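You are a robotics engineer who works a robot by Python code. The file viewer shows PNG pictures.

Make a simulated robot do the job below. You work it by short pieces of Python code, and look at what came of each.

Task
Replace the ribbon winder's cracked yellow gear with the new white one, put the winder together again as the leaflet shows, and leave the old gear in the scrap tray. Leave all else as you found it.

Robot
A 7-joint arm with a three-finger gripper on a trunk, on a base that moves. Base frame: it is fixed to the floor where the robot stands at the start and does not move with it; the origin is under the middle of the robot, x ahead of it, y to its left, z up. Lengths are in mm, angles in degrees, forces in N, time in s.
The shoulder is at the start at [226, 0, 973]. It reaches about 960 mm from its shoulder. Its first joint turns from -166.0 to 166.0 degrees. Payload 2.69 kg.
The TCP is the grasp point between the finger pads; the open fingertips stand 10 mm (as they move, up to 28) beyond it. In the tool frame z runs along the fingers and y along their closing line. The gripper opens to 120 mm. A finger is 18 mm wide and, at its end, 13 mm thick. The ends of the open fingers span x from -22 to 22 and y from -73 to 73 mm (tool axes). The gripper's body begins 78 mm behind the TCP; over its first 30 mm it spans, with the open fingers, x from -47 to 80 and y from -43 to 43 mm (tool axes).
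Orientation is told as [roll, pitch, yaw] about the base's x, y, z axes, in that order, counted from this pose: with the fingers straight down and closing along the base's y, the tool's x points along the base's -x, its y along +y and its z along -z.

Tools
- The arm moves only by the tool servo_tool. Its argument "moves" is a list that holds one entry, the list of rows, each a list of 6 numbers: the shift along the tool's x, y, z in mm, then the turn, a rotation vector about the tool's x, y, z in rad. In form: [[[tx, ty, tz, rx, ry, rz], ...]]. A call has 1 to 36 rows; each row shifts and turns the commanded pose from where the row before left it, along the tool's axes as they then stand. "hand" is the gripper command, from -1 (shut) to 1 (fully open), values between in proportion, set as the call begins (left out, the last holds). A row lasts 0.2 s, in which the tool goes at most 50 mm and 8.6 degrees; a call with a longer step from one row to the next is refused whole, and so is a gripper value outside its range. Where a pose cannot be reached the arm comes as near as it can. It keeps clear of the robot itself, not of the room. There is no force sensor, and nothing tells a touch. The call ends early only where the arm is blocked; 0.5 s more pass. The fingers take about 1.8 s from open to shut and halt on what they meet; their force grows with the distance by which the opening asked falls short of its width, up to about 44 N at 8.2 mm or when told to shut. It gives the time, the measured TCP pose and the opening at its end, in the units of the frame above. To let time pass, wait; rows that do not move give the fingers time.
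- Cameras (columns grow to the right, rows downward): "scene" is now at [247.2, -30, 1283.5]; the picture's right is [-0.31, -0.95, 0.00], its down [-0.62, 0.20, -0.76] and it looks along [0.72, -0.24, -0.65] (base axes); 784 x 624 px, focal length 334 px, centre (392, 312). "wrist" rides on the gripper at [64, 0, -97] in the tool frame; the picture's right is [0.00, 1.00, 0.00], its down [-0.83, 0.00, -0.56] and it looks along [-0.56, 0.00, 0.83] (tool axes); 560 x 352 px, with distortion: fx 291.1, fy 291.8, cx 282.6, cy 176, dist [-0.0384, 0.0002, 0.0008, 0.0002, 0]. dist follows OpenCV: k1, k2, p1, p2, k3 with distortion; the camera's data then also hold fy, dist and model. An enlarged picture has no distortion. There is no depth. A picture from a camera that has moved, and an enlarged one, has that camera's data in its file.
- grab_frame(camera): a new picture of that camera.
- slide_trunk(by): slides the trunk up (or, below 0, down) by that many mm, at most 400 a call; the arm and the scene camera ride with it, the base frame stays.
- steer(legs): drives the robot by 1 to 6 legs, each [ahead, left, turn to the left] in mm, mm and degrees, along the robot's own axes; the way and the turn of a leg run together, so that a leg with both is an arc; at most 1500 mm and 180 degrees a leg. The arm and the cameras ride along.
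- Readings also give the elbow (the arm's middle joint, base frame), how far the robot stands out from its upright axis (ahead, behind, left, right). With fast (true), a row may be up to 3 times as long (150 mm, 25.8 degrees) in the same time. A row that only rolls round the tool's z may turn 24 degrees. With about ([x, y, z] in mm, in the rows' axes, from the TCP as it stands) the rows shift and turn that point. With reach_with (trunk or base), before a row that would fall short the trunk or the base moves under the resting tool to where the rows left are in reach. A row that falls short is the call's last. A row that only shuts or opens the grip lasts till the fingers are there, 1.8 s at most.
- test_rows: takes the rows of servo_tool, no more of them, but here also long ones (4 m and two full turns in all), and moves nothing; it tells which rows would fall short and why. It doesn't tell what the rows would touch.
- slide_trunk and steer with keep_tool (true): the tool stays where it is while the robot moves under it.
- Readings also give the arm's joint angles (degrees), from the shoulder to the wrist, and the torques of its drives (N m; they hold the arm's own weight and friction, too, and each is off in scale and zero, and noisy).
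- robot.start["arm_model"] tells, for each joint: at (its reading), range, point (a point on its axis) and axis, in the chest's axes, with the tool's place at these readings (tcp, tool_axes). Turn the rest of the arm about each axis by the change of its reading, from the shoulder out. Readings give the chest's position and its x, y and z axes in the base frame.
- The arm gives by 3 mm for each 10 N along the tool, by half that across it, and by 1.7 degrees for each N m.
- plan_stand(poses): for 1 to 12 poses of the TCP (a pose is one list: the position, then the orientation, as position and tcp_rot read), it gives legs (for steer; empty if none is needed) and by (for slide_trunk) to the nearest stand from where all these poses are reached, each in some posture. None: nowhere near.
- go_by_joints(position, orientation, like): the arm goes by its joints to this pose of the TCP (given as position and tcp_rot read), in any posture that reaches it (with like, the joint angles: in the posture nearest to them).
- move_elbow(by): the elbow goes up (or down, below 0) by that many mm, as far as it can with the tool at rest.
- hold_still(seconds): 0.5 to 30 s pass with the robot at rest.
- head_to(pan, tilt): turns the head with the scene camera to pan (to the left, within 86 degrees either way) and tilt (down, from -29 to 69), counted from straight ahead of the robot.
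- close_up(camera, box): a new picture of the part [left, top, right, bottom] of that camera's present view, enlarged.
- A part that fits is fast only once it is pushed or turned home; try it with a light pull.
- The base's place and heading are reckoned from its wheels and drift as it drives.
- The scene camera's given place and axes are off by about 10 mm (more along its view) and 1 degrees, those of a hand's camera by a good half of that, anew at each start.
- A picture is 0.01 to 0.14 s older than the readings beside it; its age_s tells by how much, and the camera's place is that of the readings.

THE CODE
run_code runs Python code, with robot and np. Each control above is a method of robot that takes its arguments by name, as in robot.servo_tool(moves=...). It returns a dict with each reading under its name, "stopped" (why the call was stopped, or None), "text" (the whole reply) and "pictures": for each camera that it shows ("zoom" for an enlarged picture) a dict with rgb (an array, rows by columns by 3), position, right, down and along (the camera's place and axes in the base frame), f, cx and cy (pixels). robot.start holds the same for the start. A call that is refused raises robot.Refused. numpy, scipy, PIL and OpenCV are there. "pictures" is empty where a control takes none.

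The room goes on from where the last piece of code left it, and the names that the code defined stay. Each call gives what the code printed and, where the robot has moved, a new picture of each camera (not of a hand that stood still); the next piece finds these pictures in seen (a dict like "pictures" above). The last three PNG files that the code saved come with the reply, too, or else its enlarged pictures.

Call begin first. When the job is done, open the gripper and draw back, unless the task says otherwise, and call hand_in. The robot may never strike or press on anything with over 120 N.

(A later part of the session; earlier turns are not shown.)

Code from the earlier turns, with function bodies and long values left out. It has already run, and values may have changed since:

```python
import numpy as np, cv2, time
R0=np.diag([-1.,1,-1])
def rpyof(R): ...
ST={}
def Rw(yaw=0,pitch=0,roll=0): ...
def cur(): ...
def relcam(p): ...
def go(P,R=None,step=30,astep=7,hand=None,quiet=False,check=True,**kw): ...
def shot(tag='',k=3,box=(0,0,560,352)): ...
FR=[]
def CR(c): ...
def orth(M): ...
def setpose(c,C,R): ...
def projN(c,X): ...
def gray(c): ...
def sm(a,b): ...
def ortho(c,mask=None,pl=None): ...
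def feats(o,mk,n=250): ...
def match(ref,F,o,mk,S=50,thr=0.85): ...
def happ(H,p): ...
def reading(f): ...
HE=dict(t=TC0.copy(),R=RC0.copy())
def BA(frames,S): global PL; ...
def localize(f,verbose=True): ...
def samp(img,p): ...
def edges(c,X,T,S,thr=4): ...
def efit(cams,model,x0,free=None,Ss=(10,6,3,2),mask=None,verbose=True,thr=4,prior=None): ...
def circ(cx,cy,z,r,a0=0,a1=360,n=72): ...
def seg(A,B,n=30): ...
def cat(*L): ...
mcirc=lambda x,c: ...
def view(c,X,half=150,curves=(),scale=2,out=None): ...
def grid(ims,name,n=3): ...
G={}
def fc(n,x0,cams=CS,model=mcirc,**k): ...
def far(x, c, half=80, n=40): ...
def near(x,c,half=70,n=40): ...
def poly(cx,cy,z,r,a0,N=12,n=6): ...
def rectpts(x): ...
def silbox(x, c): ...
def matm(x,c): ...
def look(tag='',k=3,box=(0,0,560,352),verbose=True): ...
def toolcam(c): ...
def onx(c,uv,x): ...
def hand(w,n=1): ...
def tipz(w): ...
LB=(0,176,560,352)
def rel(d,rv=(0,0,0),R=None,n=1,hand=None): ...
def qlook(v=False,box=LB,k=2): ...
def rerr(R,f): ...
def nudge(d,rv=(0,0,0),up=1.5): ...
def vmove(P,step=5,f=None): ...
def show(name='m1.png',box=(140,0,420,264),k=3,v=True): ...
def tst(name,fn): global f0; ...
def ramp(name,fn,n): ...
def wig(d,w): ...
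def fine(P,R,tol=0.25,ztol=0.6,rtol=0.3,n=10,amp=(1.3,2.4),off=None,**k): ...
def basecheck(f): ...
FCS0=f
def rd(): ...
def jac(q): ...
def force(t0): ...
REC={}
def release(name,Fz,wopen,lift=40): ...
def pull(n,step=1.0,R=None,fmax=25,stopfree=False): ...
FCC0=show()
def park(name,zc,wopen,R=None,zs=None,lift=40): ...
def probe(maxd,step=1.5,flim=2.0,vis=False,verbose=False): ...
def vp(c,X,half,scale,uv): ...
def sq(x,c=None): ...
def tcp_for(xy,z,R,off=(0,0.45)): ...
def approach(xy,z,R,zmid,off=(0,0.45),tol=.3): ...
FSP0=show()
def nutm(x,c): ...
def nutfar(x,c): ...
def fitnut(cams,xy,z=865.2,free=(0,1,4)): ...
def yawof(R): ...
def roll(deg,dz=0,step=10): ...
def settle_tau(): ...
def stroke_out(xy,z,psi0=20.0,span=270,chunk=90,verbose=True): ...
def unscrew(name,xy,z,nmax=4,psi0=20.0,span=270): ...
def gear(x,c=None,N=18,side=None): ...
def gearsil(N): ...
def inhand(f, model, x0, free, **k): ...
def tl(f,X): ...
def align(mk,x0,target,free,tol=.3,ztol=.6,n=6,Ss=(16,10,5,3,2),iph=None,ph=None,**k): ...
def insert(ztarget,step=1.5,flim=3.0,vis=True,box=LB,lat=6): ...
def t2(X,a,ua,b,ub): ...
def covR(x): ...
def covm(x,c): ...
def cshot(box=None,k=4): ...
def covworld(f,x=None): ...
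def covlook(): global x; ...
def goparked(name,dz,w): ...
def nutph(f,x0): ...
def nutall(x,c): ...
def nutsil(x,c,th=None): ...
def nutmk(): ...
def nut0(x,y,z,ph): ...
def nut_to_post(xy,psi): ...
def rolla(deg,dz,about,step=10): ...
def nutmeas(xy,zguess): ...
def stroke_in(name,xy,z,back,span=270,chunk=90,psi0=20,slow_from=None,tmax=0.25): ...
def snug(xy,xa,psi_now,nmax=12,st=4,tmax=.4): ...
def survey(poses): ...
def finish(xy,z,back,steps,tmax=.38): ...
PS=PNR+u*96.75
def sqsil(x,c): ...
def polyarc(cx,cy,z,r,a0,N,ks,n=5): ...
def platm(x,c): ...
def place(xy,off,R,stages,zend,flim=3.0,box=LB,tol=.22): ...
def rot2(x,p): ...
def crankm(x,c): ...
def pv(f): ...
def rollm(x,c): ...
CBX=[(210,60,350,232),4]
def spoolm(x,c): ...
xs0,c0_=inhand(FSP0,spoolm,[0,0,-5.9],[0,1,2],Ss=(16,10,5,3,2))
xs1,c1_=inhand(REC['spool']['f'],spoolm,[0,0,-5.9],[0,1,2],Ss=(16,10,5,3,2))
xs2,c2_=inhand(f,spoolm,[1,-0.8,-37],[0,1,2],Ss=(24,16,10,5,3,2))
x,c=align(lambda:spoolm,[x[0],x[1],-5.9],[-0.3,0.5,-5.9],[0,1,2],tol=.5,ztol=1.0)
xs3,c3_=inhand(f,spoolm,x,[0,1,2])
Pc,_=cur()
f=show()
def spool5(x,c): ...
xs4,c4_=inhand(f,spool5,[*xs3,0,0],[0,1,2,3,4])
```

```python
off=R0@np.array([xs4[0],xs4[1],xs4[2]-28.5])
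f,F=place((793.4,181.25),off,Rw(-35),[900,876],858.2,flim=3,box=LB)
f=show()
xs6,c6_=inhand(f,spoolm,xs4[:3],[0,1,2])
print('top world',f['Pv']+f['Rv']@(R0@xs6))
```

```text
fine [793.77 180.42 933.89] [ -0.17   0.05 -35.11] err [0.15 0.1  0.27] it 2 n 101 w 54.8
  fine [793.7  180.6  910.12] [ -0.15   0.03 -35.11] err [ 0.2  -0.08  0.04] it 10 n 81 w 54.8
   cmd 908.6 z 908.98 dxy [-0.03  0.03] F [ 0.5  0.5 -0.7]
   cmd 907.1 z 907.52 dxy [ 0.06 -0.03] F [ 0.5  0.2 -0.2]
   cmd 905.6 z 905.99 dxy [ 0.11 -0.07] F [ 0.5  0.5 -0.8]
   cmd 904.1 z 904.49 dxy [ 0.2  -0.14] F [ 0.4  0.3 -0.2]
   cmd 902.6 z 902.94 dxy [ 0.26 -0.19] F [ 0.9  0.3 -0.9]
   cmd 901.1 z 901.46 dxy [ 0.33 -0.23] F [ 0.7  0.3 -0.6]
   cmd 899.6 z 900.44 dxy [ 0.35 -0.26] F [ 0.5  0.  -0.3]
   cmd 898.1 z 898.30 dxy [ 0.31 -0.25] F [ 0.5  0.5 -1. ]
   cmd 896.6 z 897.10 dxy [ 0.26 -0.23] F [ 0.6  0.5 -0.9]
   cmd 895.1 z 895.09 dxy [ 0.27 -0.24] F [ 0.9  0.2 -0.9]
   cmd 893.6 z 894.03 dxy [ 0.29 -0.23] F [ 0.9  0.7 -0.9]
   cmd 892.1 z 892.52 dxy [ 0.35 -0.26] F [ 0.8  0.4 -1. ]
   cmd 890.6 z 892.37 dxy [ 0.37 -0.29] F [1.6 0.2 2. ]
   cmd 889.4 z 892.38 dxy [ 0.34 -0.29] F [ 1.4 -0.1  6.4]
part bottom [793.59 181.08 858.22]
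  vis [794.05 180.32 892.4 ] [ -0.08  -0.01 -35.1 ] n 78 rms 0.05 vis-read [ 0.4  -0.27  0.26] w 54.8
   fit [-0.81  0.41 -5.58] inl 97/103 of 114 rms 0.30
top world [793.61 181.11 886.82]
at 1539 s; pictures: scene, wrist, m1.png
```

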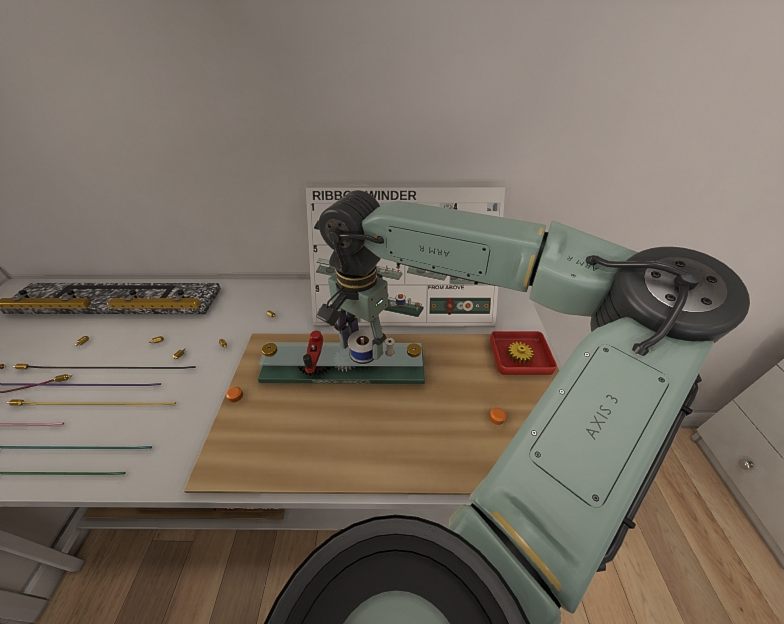

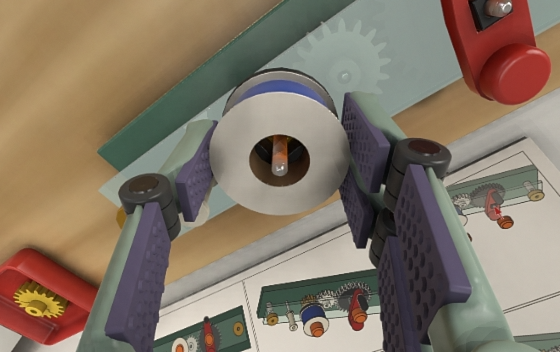

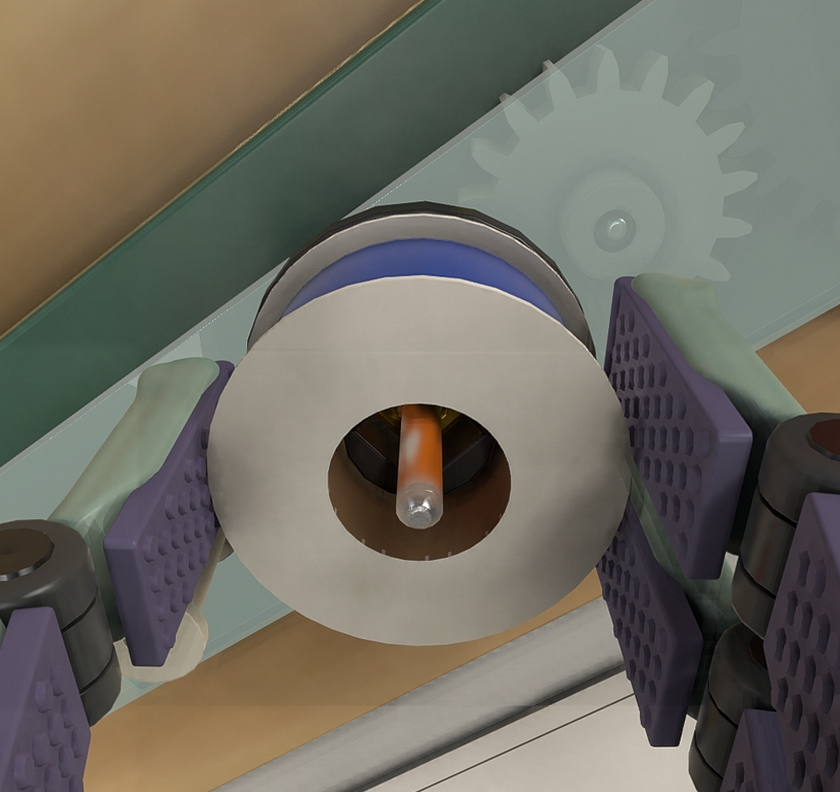

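```python
rel([0,0,2.5]);hand(59);hand(64);rel([0,0,62],n=8)
print(cur()[0])
goparked('capS',25,42)
print(G['capStop'],G['capSsh'],G['capSbot'],G['capCtop'],G['capCbot'])
print(FCS0['Pv'],rpyof(FCS0['Rv']),FCS0['w'],FCC0['Pv'],rpyof(FCC0['Rv']),FCC0['w'])
f=cshot()
c=setpose(f['cam'],R0@HE['t'],R0@HE['R'])
cA=setpose(FCS0['cam'],R0@HE['t'],R0@HE['R']);cB=setpose(REC['capS']['f']['cam'],R0@HE['t'],R0@HE['R']);cC=setpose(FCC0['cam'],R0@HE['t'],R0@HE['R'])
grid([view(cA,[0,0,-20],half=200,scale=1.2),view(cB,[0,0,-20],half=200,scale=1.2),view(cC,[0,0,-20],half=200,scale=1.2),view(c,[0,0,-45],half=200,scale=1.2)],'m1.png',n=4)
```

```text
[794.79 180.33 955.8 ]
t 1546.3 W [680.35 -60.49 858.5 ] rpy [-0.1  0.5  0.1] w 42.5 q [  95.7   94.4  -80.8  129.9  -80.5   94.5 -145.1]
[792.07 181.21 902.42   9.52] [792.1  181.19 899.45  13.28] [792.1  181.2  887.69  13.3 ] [792.45 276.02 880.36   9.58] [792.45 276.05 865.46  13.3 ]
[791.86 180.55 917.33] [-0.06 -0.21 -0.14] 26.3 [792.15 275.34 894.84] [-0.02 -0.02 -0.12] 26.3
at 1547 s; pictures: scene, wrist, m1.png
```

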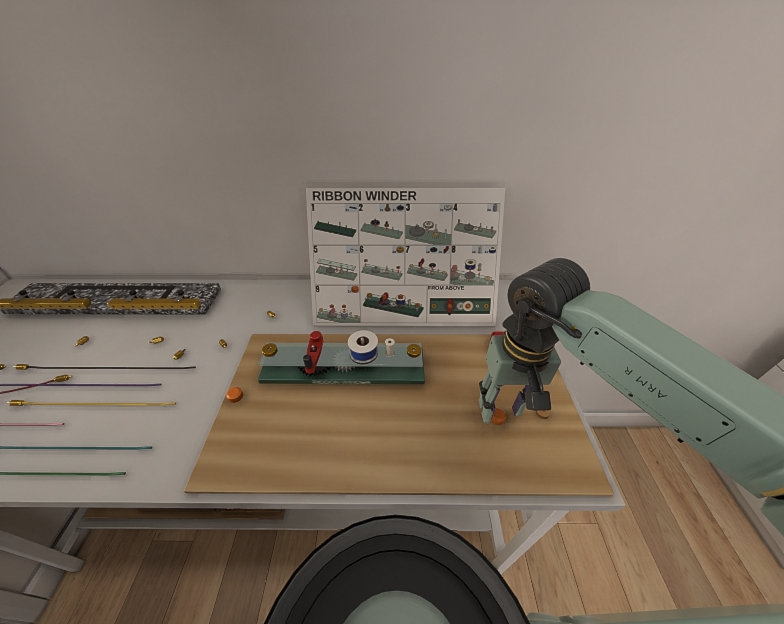

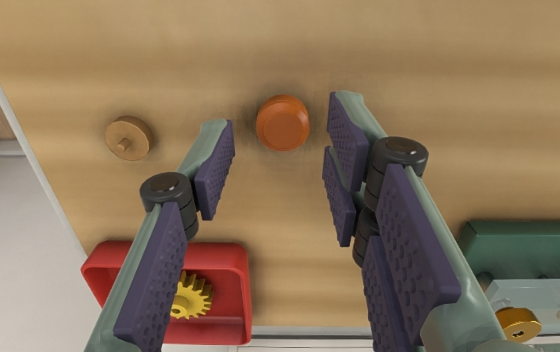

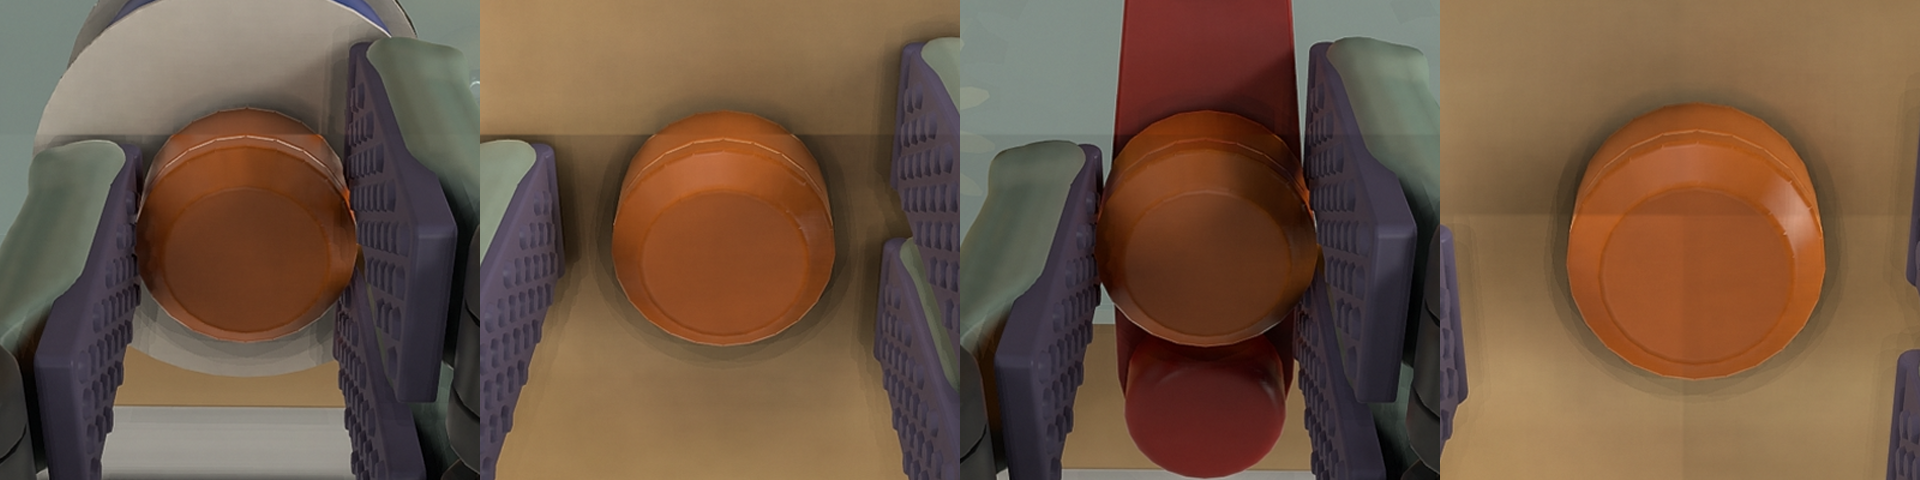

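```python
def capm(x,c):
    return cat(circ(x[0],x[1],x[2]-2.97,13.28,-80,80,40),circ(x[0]+x[3],x[1]+x[4],x[2]-14.73,13.3,120,240,32))
def capm2(x,c):
    return cat(capm(x,c),circ(x[0],x[1],x[2],9.55,n=48),circ(x[0],x[1],x[2]-2.97,13.28,140,220,20))
res=[]
for nm,ff,z in [('S0',FCS0,-14.9),('C0',FCC0,-14.5),('Srel',REC['capS']['f'],-14.9),('now',f,-36)]:
    x,c=inhand(ff,capm,[0,0.5,z,0,0],[0,1,2],Ss=(16,10,5,3,2))
    x,c=inhand(ff,capm2,x,[0,1,2,3,4],Ss=(3,2),thr=2)
    res.append((c,x))
grid([view(c,x[:3],half=160,curves=[capm2(x,c)],scale=1.5) for c,x in res],'m1.png',n=4)
print(tl(FCS0,[792.1,181.2,902.42]),tl(FCC0,[792.45,276.03,880.36]))
```

```text
fit [  0.48   0.61 -15.55   0.     0.  ] inl 56/63 of 72 rms 0.32
   fit [ -0.14   0.62 -14.61   0.26  -0.03] inl 110/111 of 140 rms 0.35
   fit [ -0.24   0.68 -13.21   0.     0.  ] inl 62/64 of 72 rms 0.31
   fit [ -0.09   0.69 -13.41  -0.08  -0.01] inl 88/98 of 140 rms 0.34
   fit [ -0.1    0.36 -13.53   0.     0.  ] inl 58/62 of 72 rms 0.33
   fit [ -0.45   0.39 -13.08   0.19  -0.02] inl 94/101 of 140 rms 0.38
   fit [  0.6    1.65 -37.18   0.     0.  ] inl 54/58 of 72 rms 0.38
   fit [  0.09   1.62 -36.21   0.2    0.01] inl 102/104 of 140 rms 0.40
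[  0.19   0.67 -14.91] [  0.3    0.69 -14.48]
at 1547 s; pictures: m1.png
```

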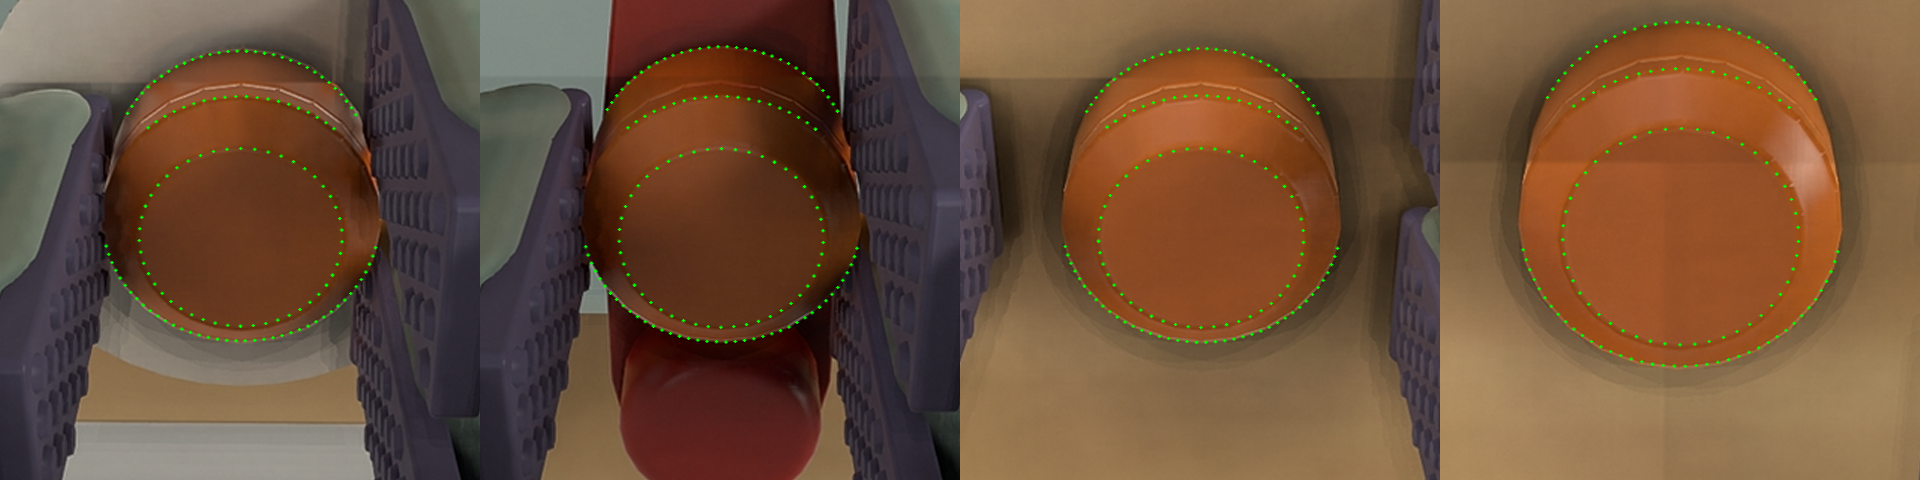

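```python
for nm,ff,z in [('S0',FCS0,-14.91),('C0',FCC0,-14.48),('Srel',REC['capS']['f'],-15.0)]:
    x,c=inhand(ff,capm,[0,0.5,z,0,0],[0,1],Ss=(16,10,5,3,2))
print(REC['capS']['f']['Pv'],REC['capS']['f']['Pm'],REC['capS']['f']['n'],rpyof(REC['capS']['f']['Rv']))
f=qlook(v=True)
f=fine(REC['capS']['P']+[0,0,10],Rw(0),tol=.6,ztol=1.0)
rel([0,0,-10+0.3],n=2)
f=qlook(v=True)
CBX[:]=[(210,60,350,232),4]
zc=822.3-f['Pv'][2]
x,c=align(lambda:capm,[0,0.5,zc,0,0],[0.2,0.6,zc],[0,1],tol=.35,ztol=1.0)
f=qlook(v=True)
```

```text
fit [  0.06   0.71 -14.91   0.     0.  ] inl 40/53 of 72 rms 0.45
   fit [  0.25   0.68 -14.48   0.     0.  ] inl 35/46 of 72 rms 0.38
   fit [  0.55   0.41 -15.     0.     0.  ] inl 45/57 of 72 rms 0.41
[679.62 -59.62 837.14] [679.62 -59.62 837.14] 0 [ 0.16 -0.24 -0.08]
  vis [680.59 -60.56 859.24] [-0.13  0.3   0.08] n 0 rms 0.00 vis-read [0. 0. 0.] w 42.5
  no visual fix
  fine [680.59 -60.56 859.24] [-0.13  0.3   0.08] err [ -1.14   0.76 -11.81] it 0 n 0 w 42.5
  vis [680.97 -60.35 851.  ] [-0.12  0.26  0.09] n 0 rms 0.00 vis-read [0. 0. 0.] w 42.5
   fit [  0.68   1.74 -28.7    0.     0.  ] inl 47/54 of 72 rms 0.37
  aligned [  0.17   0.65 -28.7    0.     0.  ] it 1
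  vis [680.65 -59.3  851.08] [-0.11  0.3   0.15] n 0 rms 0.00 vis-read [0. 0. 0.] w 42.5
at 1551 s; pictures: scene, wrist, 5081_zoom.png, 5083_zoom.png, 5084_zoom.png
```

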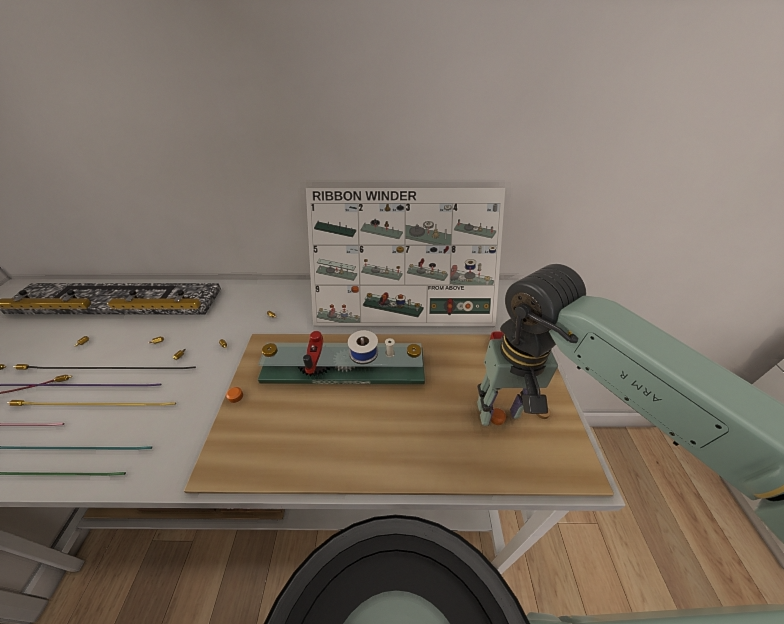

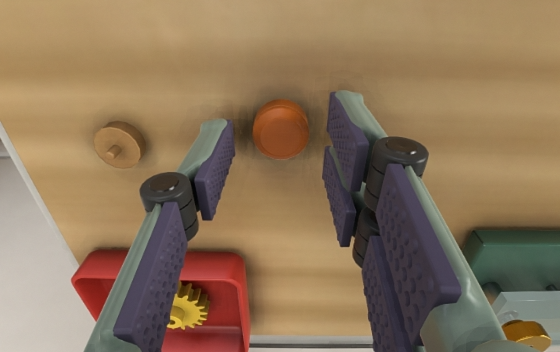

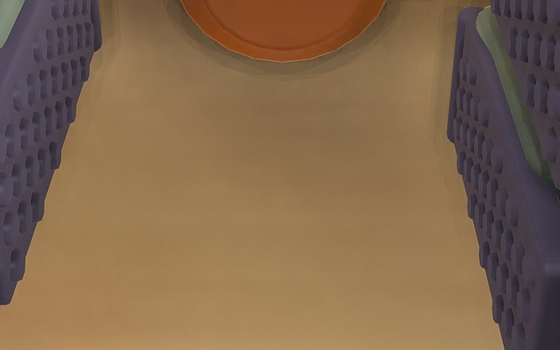

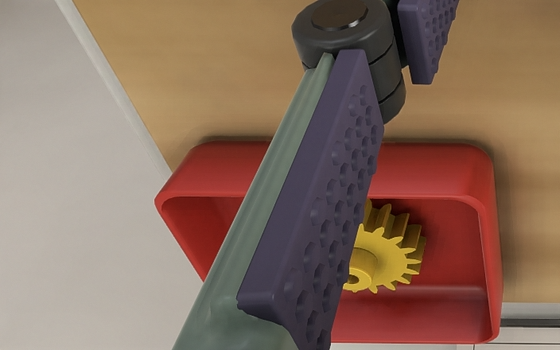

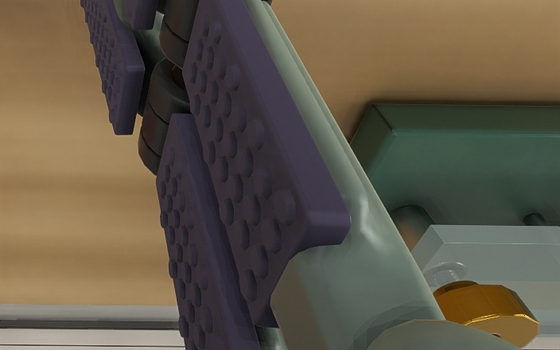

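```python
P,R=rd()
rel([0,0,-(P[2]-840)],n=2);P,R=rd();print(P)
rel([0,0,-(P[2]-837.3)]);P,R=rd();print(P,rpyof(R))
zc=822.3-P[2]
x,c=align(lambda:capm,[0,0.5,zc,0,0],[0.2,0.6,zc],[0,1],tol=.35,ztol=1.0)
P,R=rd();print(P,rpyof(R));zc=822.3-P[2]
hand(31);hand(0)
P,R=rd();print(P,rpyof(R),ST['width'])
FG1=cshot();x,c=inhand(FG1,capm,[*x[:2],822.3-P[2],0,0],[0,1]);x2,c=inhand(FG1,capm2,x,[0,1,3,4],Ss=(3,2),thr=2)
rel([0,0,25],n=4)
FG2=cshot();x3,c3=inhand(FG2,capm,x,[0,1]);x4,c3=inhand(FG2,capm2,x3,[0,1,3,4],Ss=(3,2),thr=2)
grid([view(c,x[:3],half=200,curves=[capm2(x2,c)],scale=1.5),view(c3,x[:3],half=200,curves=[capm2(x4,c3)],scale=1.5)],'m1.png',n=2)
```

```text
[680.94 -60.18 840.81]
[680.58 -59.53 837.01] [-0.41  0.07  0.17]
   fit [ -0.01   0.78 -14.71   0.     0.  ] inl 54/60 of 72 rms 0.49
  aligned [ -0.01   0.78 -14.71   0.     0.  ] it 0
[680.57 -59.63 837.01] [-0.39  0.07  0.17]
[680.32 -59.   837.  ] [ 0.07 -0.01  0.14] 26.1
   fit [  0.19   0.8  -14.7    0.     0.  ] inl 49/53 of 72 rms 0.47
   fit [  0.23   0.8  -14.7   -0.02   0.07] inl 65/72 of 140 rms 0.48
   fit [  0.24   0.54 -14.7    0.     0.  ] inl 46/55 of 72 rms 0.47
   fit [  0.22   0.58 -14.7   -0.03  -0.09] inl 64/71 of 140 rms 0.48
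at 1559 s; pictures: scene, wrist, m1.png
```

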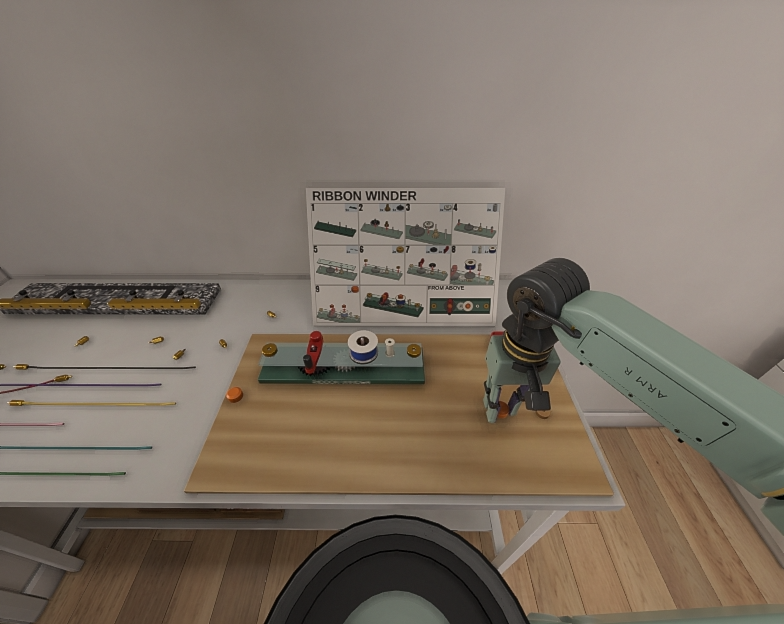

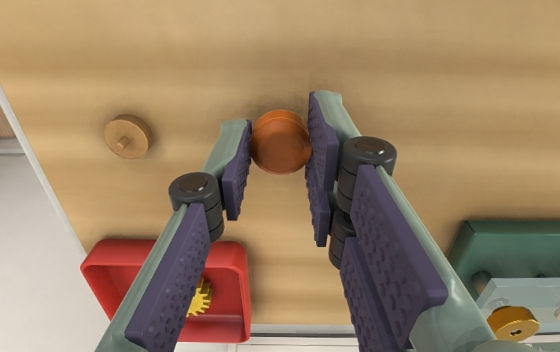

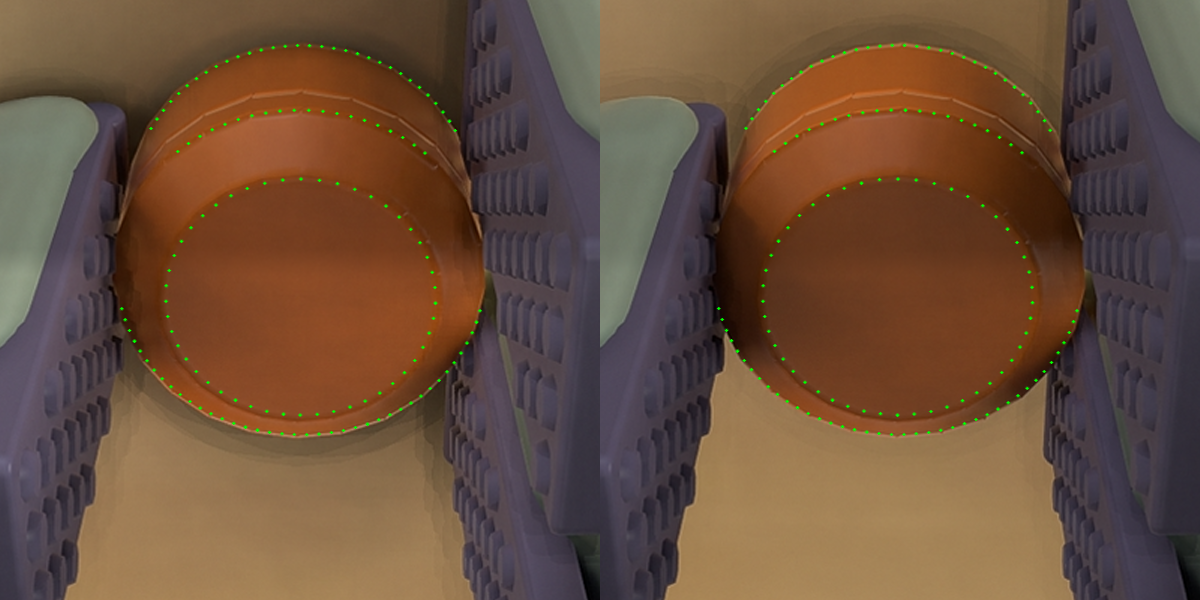

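```python
xcap=x3.copy()
Pc,_=cur()
go([Pc[0],Pc[1],965],Rw(0),step=20,quiet=True)
go([PS[0]-25,PS[1],965],Rw(0),step=25)
fA=show()
xq,cq=inhand(fA,capm,xcap,[0,1])
def pinm(x,c,r=3.0):
    # side silhouettes of a vertical pin from x[2]-3 down to x[2]-L
    d=np.array([x[0],x[1]])-c['position'][:2];d/=np.linalg.norm(d);n=np.array([-d[1],d[0]])
    return cat(*[seg([x[0]+s*x[3]*n[0],x[1]+s*x[3]*n[1],x[2]-3],[x[0]+s*x[3]*n[0],x[1]+s*x[3]*n[1],x[2]-14],14) for s in(-1,1)])
def pincur(P,z): return [circ(P[0],P[1],z-2,3.0,n=24),circ(P[0],P[1],z,1.5,n=12)]
grid([view(FSP0['c'],[792.1,181.2,894.7],half=50,scale=6,curves=pincur((792.1,181.2),894.7)),view(fA['c'],[*PS,894.7],half=35,scale=600/70,curves=pincur(PS,894.7))],'m2.png',n=2)
```

```text
t 1563.4 W [770.48 182.12 962.8 ] rpy [-0.1  0.  -0. ] w 26.1 q [  54.4  110.4  -75.4  116.2  -65.3   93.5 -114.8]
  vis [769.5  182.03 962.83] [-0.14  0.07  0.16] n 166 rms 0.03 vis-read [-1.01 -0.1   0.15] w 26.1
   fit [  0.25   0.63 -14.7    0.     0.  ] inl 55/61 of 72 rms 0.38
at 1564 s; pictures: scene, wrist, m1.png, m2.png
```

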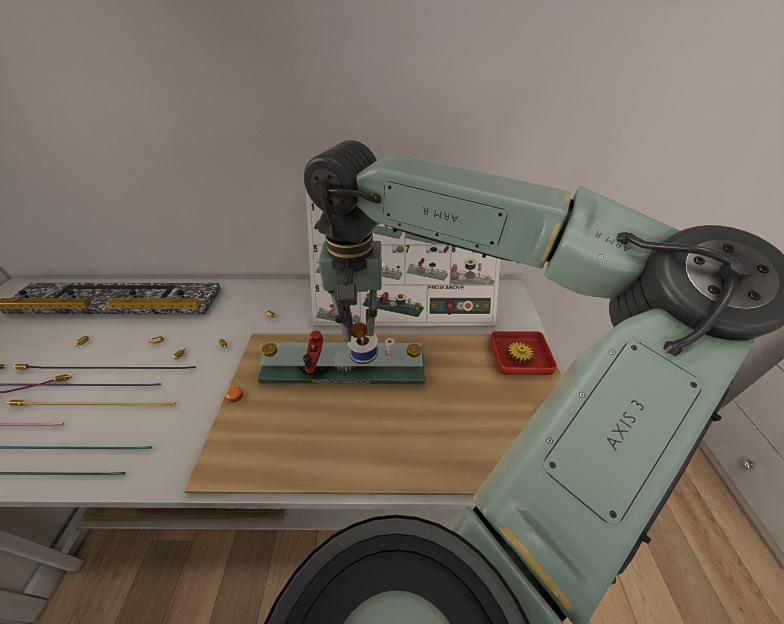

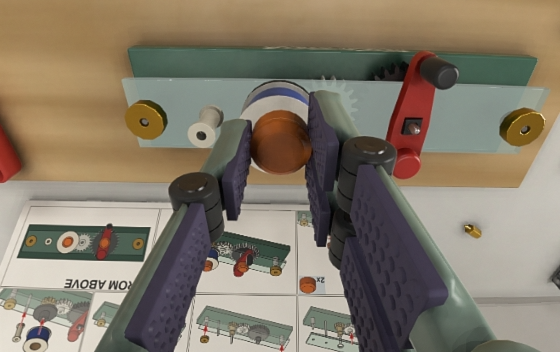

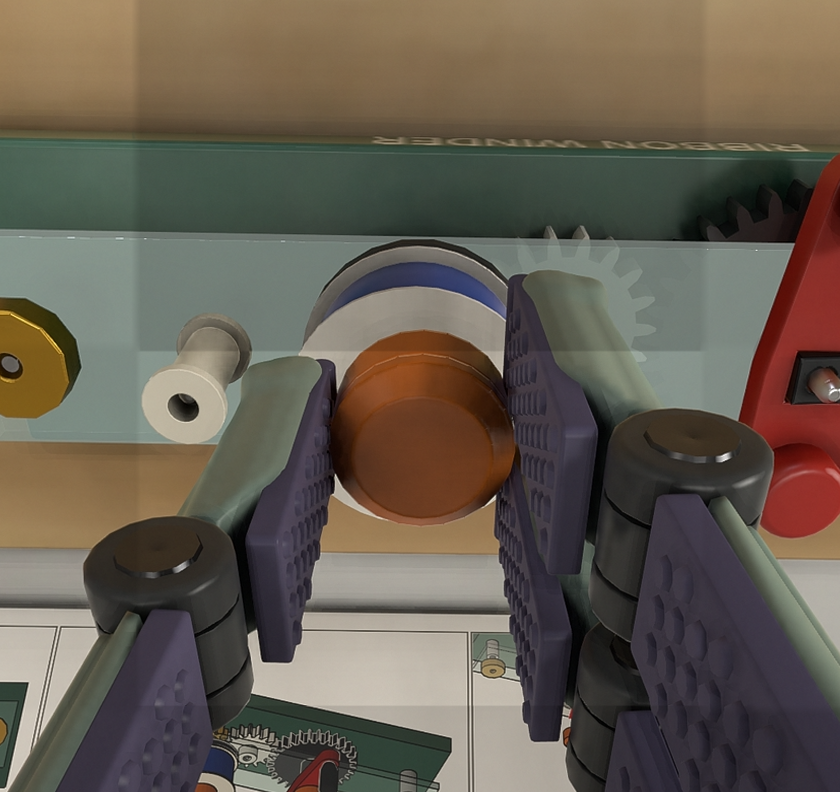

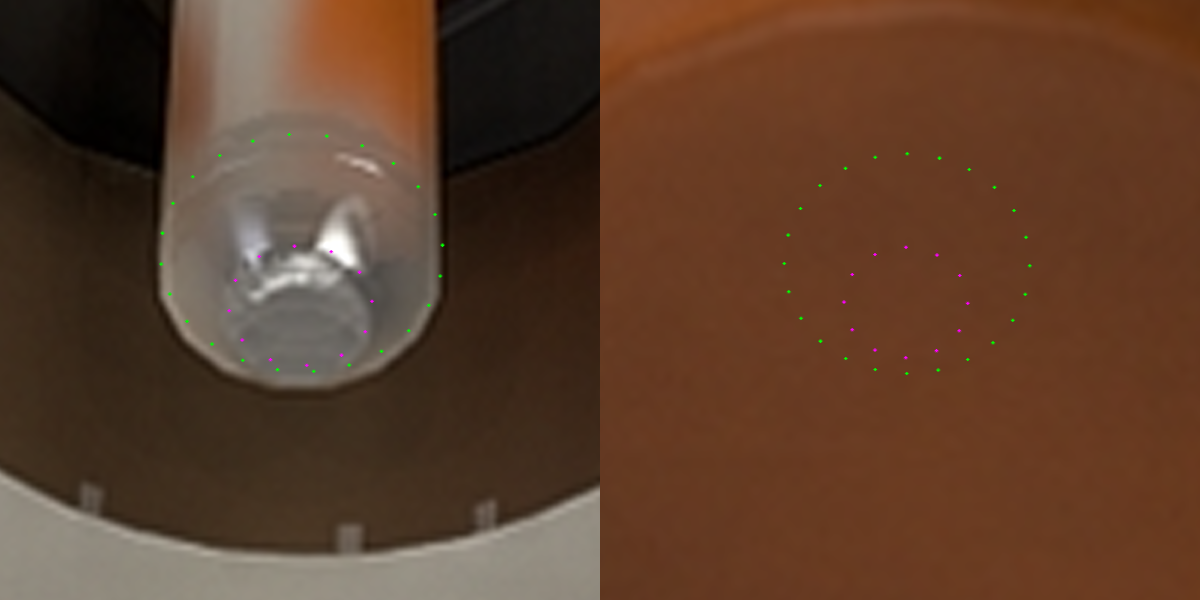

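```python
go([PS[0]+24,PS[1],940],Rw(0),step=15)
fB=show()
fS=[q for q in FR if abs(q['Pv'][2]-892.4)<.05 and abs(q['Pv'][0]-794.05)<.05][-1]
def tipm(x,c):
    d=np.array([x[0],x[1]])-c['position'][:2];d/=np.linalg.norm(d);n=np.array([-d[1],d[0]]);a=np.degrees(np.arctan2(d[1],d[0]))
    return cat(circ(x[0],x[1],x[2],x[3],a-88,a+88,30),*[seg([x[0]+s*x[3]*n[0],x[1]+s*x[3]*n[1],x[2]-0.5],[x[0]+s*x[3]*n[0],x[1]+s*x[3]*n[1],x[2]-7],12) for s in(-1,1)])
x0_=efit([FSP0['c']],tipm,[792.1,181.2,893.2,3],free=[0,1,3],Ss=(5,3,2))
x1_=efit([fS['c']],tipm,[*PS,893.2,3],free=[0,1,3],Ss=(5,3,2))
x2_=efit([fB['c']],tipm,[*PS,893.2,3],free=[0,1,3],Ss=(5,3,2))
x3_=efit([fS['c'],fB['c']],tipm,x2_,Ss=(3,2))
grid([view(c,x[:3],half=45,scale=6,curves=[tipm(x,c)]) for c,x in [(FSP0['c'],x0_),(fS['c'],x1_),(fB['c'],x2_)]],'m2.png',n=3)
```

```text
t 1565.0 W [818.67 182.12 940.2 ] rpy [-0.2  0.2 -0.3] w 26.1 q [  50.   108.2  -80.7  108.7  -69.7   92.8 -119. ]
  vis [817.07 180.81 940.21] [-0.16  0.05 -0.34] n 147 rms 0.05 vis-read [-0.8  -0.35  0.78] w 26.1
   fit [792.16 181.1  893.2    3.  ] inl 51/51 of 54 rms 0.09
   fit [793.32 181.42 893.2    3.  ] inl 53/53 of 54 rms 0.09
   fit [793.3  181.5  893.2    3.03] inl 54/54 of 54 rms 0.10
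   fit [793.24 181.49 893.34   3.01] inl 101/101 of 108 rms 0.17
at 1566 s; pictures: scene, wrist, m1.png, m2.png
```

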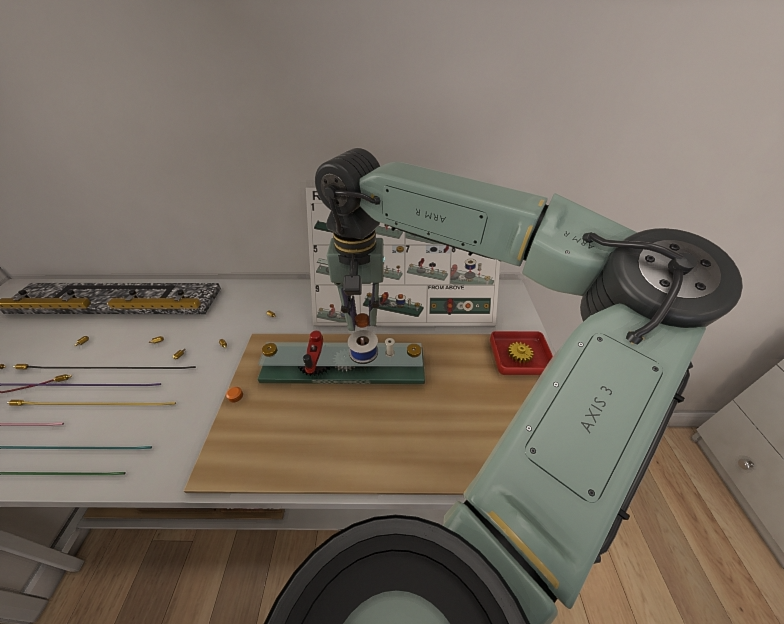

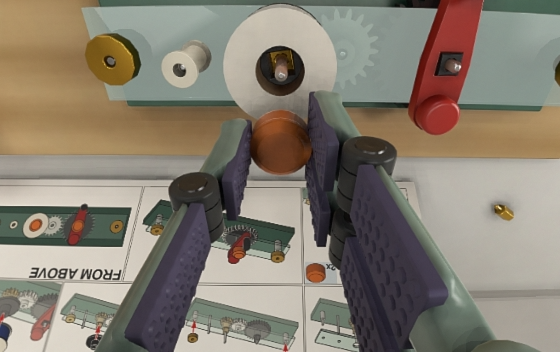

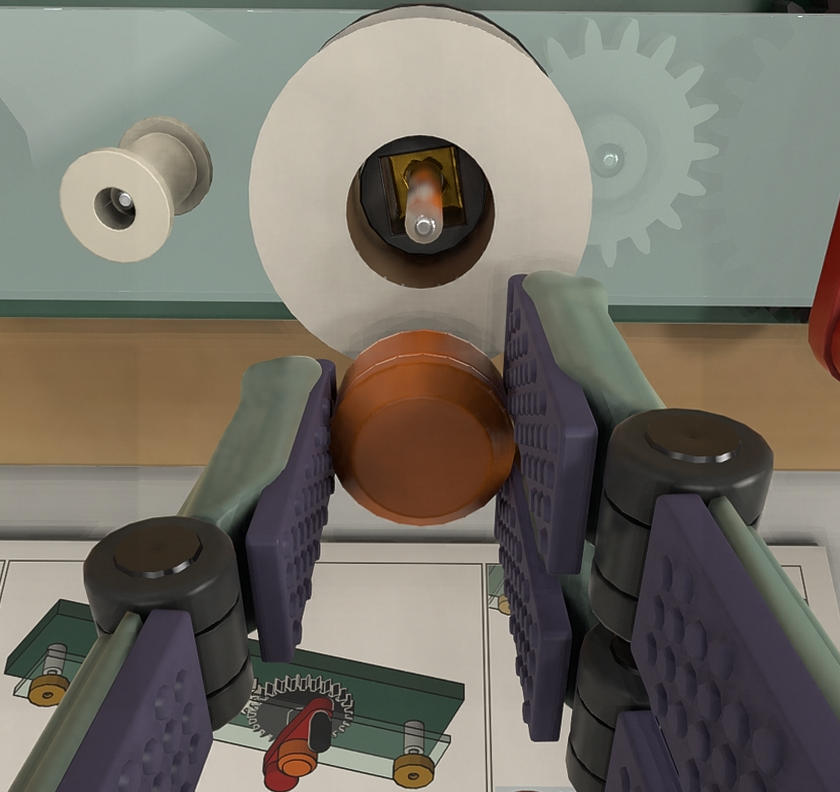

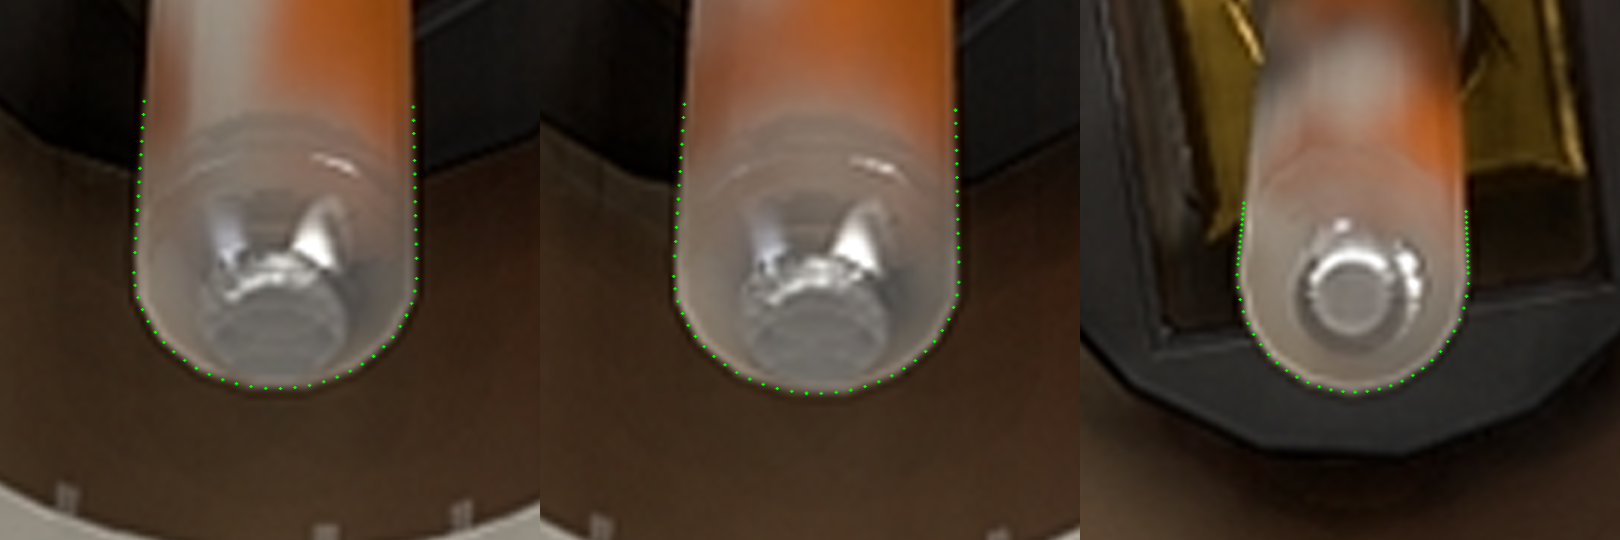

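```python
off=R0@np.array([0.27,0.6,-29.43])
go([PS[0],PS[1]-.5,938],Rw(0),step=15,quiet=True)
f,F=place((793.28,181.5),off,Rw(0),[897.5],887.7,flim=4,box=LB,tol=.2)
f=show()
xq,cq=inhand(f,capm,xcap,[0,1])
```

```text
fine [793.03 181.13 926.76] [-0.15 -0.17  0.14] err [-0.11 -0.16  0.17] it 1 n 101 w 26.1
   cmd 925.2 z 925.64 dxy [0.   0.03] F [-0.3  0.1 -0.7]
   cmd 923.7 z 924.24 dxy [-0.01 -0.02] F [-0.2  0.3 -0.2]
   cmd 922.2 z 922.82 dxy [ 0.03 -0.03] F [-0.3  0.  -0.4]
   cmd 920.7 z 920.80 dxy [-0.01 -0.03] F [-0.1 -0.  -0.2]
   cmd 919.2 z 919.40 dxy [ 0.02 -0.05] F [-0.3  0.1 -0.2]
   cmd 917.7 z 918.03 dxy [ 0.04 -0.1 ] F [ 0.2 -0.  -0.1]
   cmd 916.2 z 916.95 dxy [ 0.06 -0.07] F [ 0.2 -0.1 -0.7]
   cmd 914.7 z 916.10 dxy [ 0.02 -0.05] F [-0.1 -0.   2.4]
   cmd 913.7 z 916.09 dxy [-0.01 -0.04] F [ 0.2 -0.1  3.9]
part bottom [793.4  181.65 886.66]
  vis [793.09 181.14 916.14] [-0.11 -0.18  0.12] n 92 rms 0.06 vis-read [-1.07 -0.58  0.27] w 26.1
   fit [  0.29   0.67 -14.7    0.     0.  ] inl 52/59 of 72 rms 0.35
at 1579 s; pictures: scene, wrist, m1.png
```

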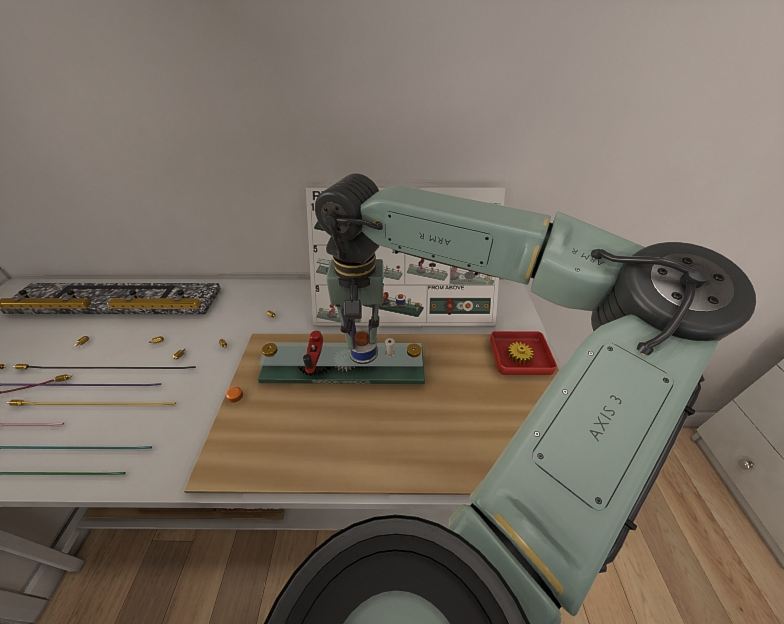

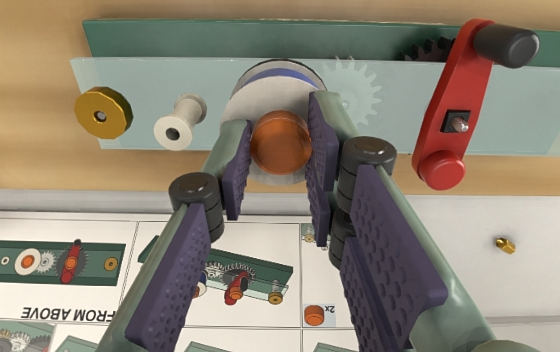

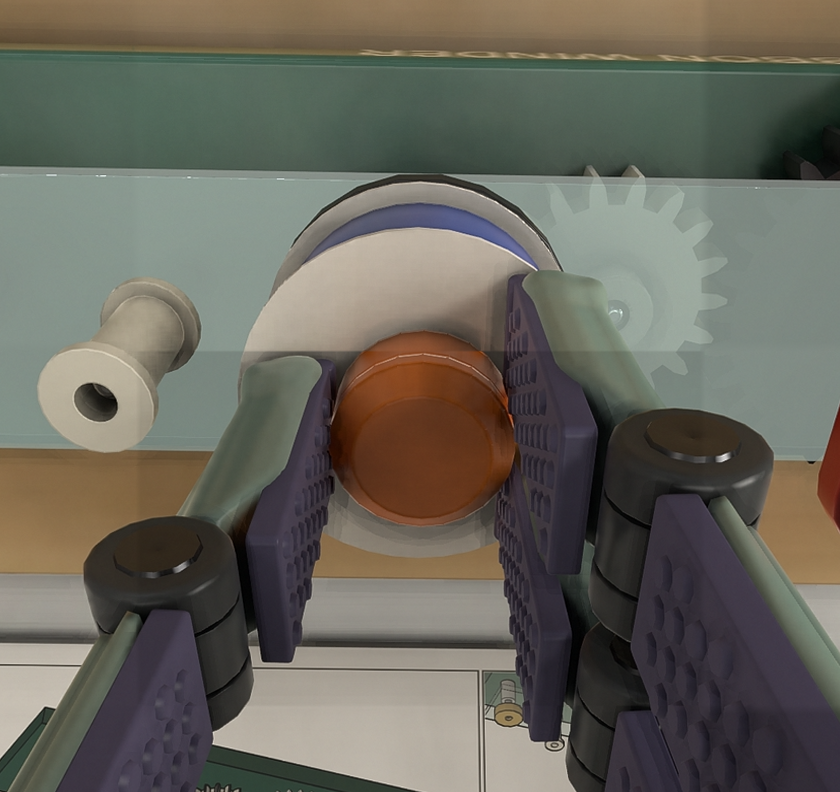

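```python
t0=ST['joint torques'].copy();R=f['Rv']
for i in range(3):
    rel([0,0,-1],R=R);g=qlook();print(g['Pv'],force(t0).round(1),g['w'])
robot.hold_still(seconds=0.5)
for i in range(8):
    rel([0,0,1],R=R);g=qlook();F=force(t0);print('up',i+1,g['Pv'],F.round(1),g['w'])
    if F[2]<-8 or g['Pv'][2]>918: break
```

```text
[793.01 181.41 916.11] [-0.  -1.9  2.4] 26.1
[792.98 181.29 916.11] [-0.1 -0.8  4.6] 26.1
[792.97 181.26 916.1 ] [ 0.  -1.   6.7] 26.1
up 1 [793.   181.26 916.13] [ 0.2 -0.4  4.5] 26.1
up 2 [793.01 181.26 916.13] [ 0.3 -0.4  2.4] 26.1
up 3 [793.04 181.26 916.13] [ 0.3 -0.3  0.3] 26.1
up 4 [793.04 181.25 916.13] [ 0.5  0.1 -2.2] 26.1
up 5 [793.   181.26 916.21] [ 0.3  0.3 -4.8] 26.1
up 6 [793.01 181.24 917.27] [ 0.2  0.4 -4.7] 26.1
up 7 [793.02 181.23 918.26] [ 0.3  0.5 -4.9] 26.1
at 1588 s; pictures: scene, wrist, 5238_zoom.png, 5241_zoom.png, 5242_zoom.png
```

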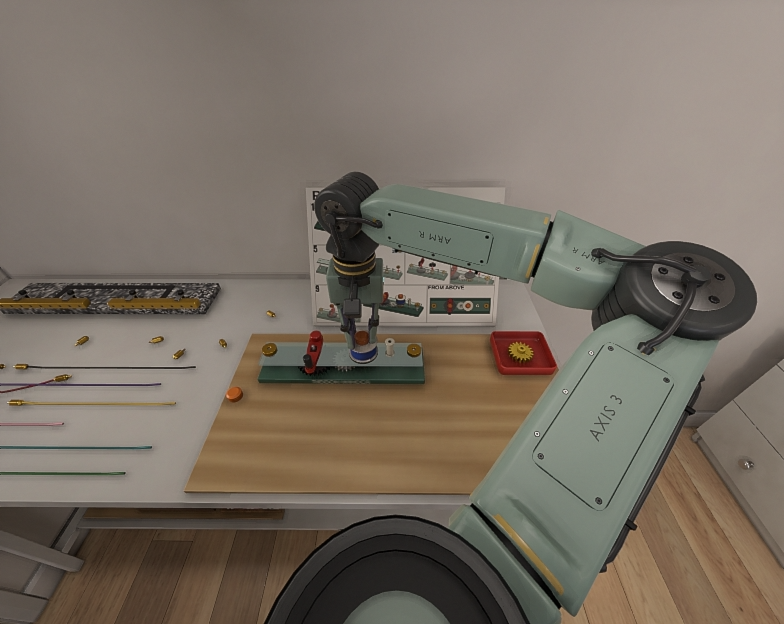

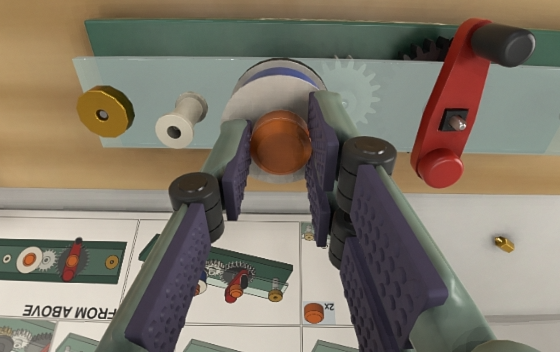

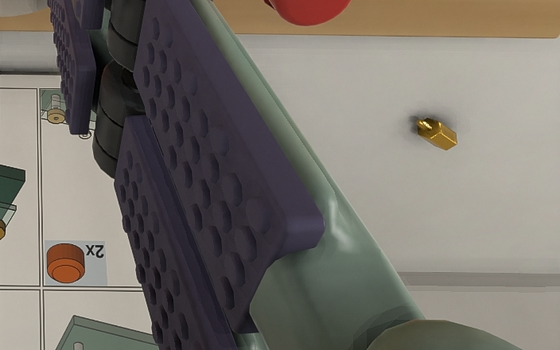

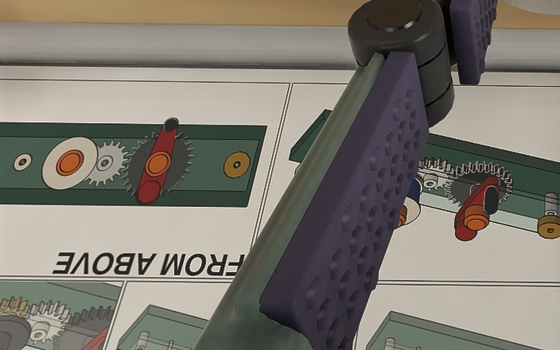

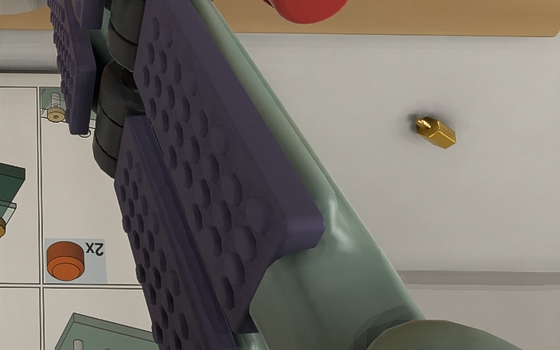

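```python
rel([0,0,-2.5],R=R);g=qlook();print(g['Pv'],force(t0).round(1))
hand(31);hand(42)
g=show('m1.png');FCR1=g
rel([0,0,30],n=4)
```

```text
[793.05 181.19 916.16] [ 0.2  0.3 -4.1]
  vis [792.94 181.18 916.1 ] [-0.12 -0.12  0.13] n 104 rms 0.08 vis-read [0.02 0.42 0.66] w 41.8
at 1592 s; pictures: scene, wrist, m1.png
```

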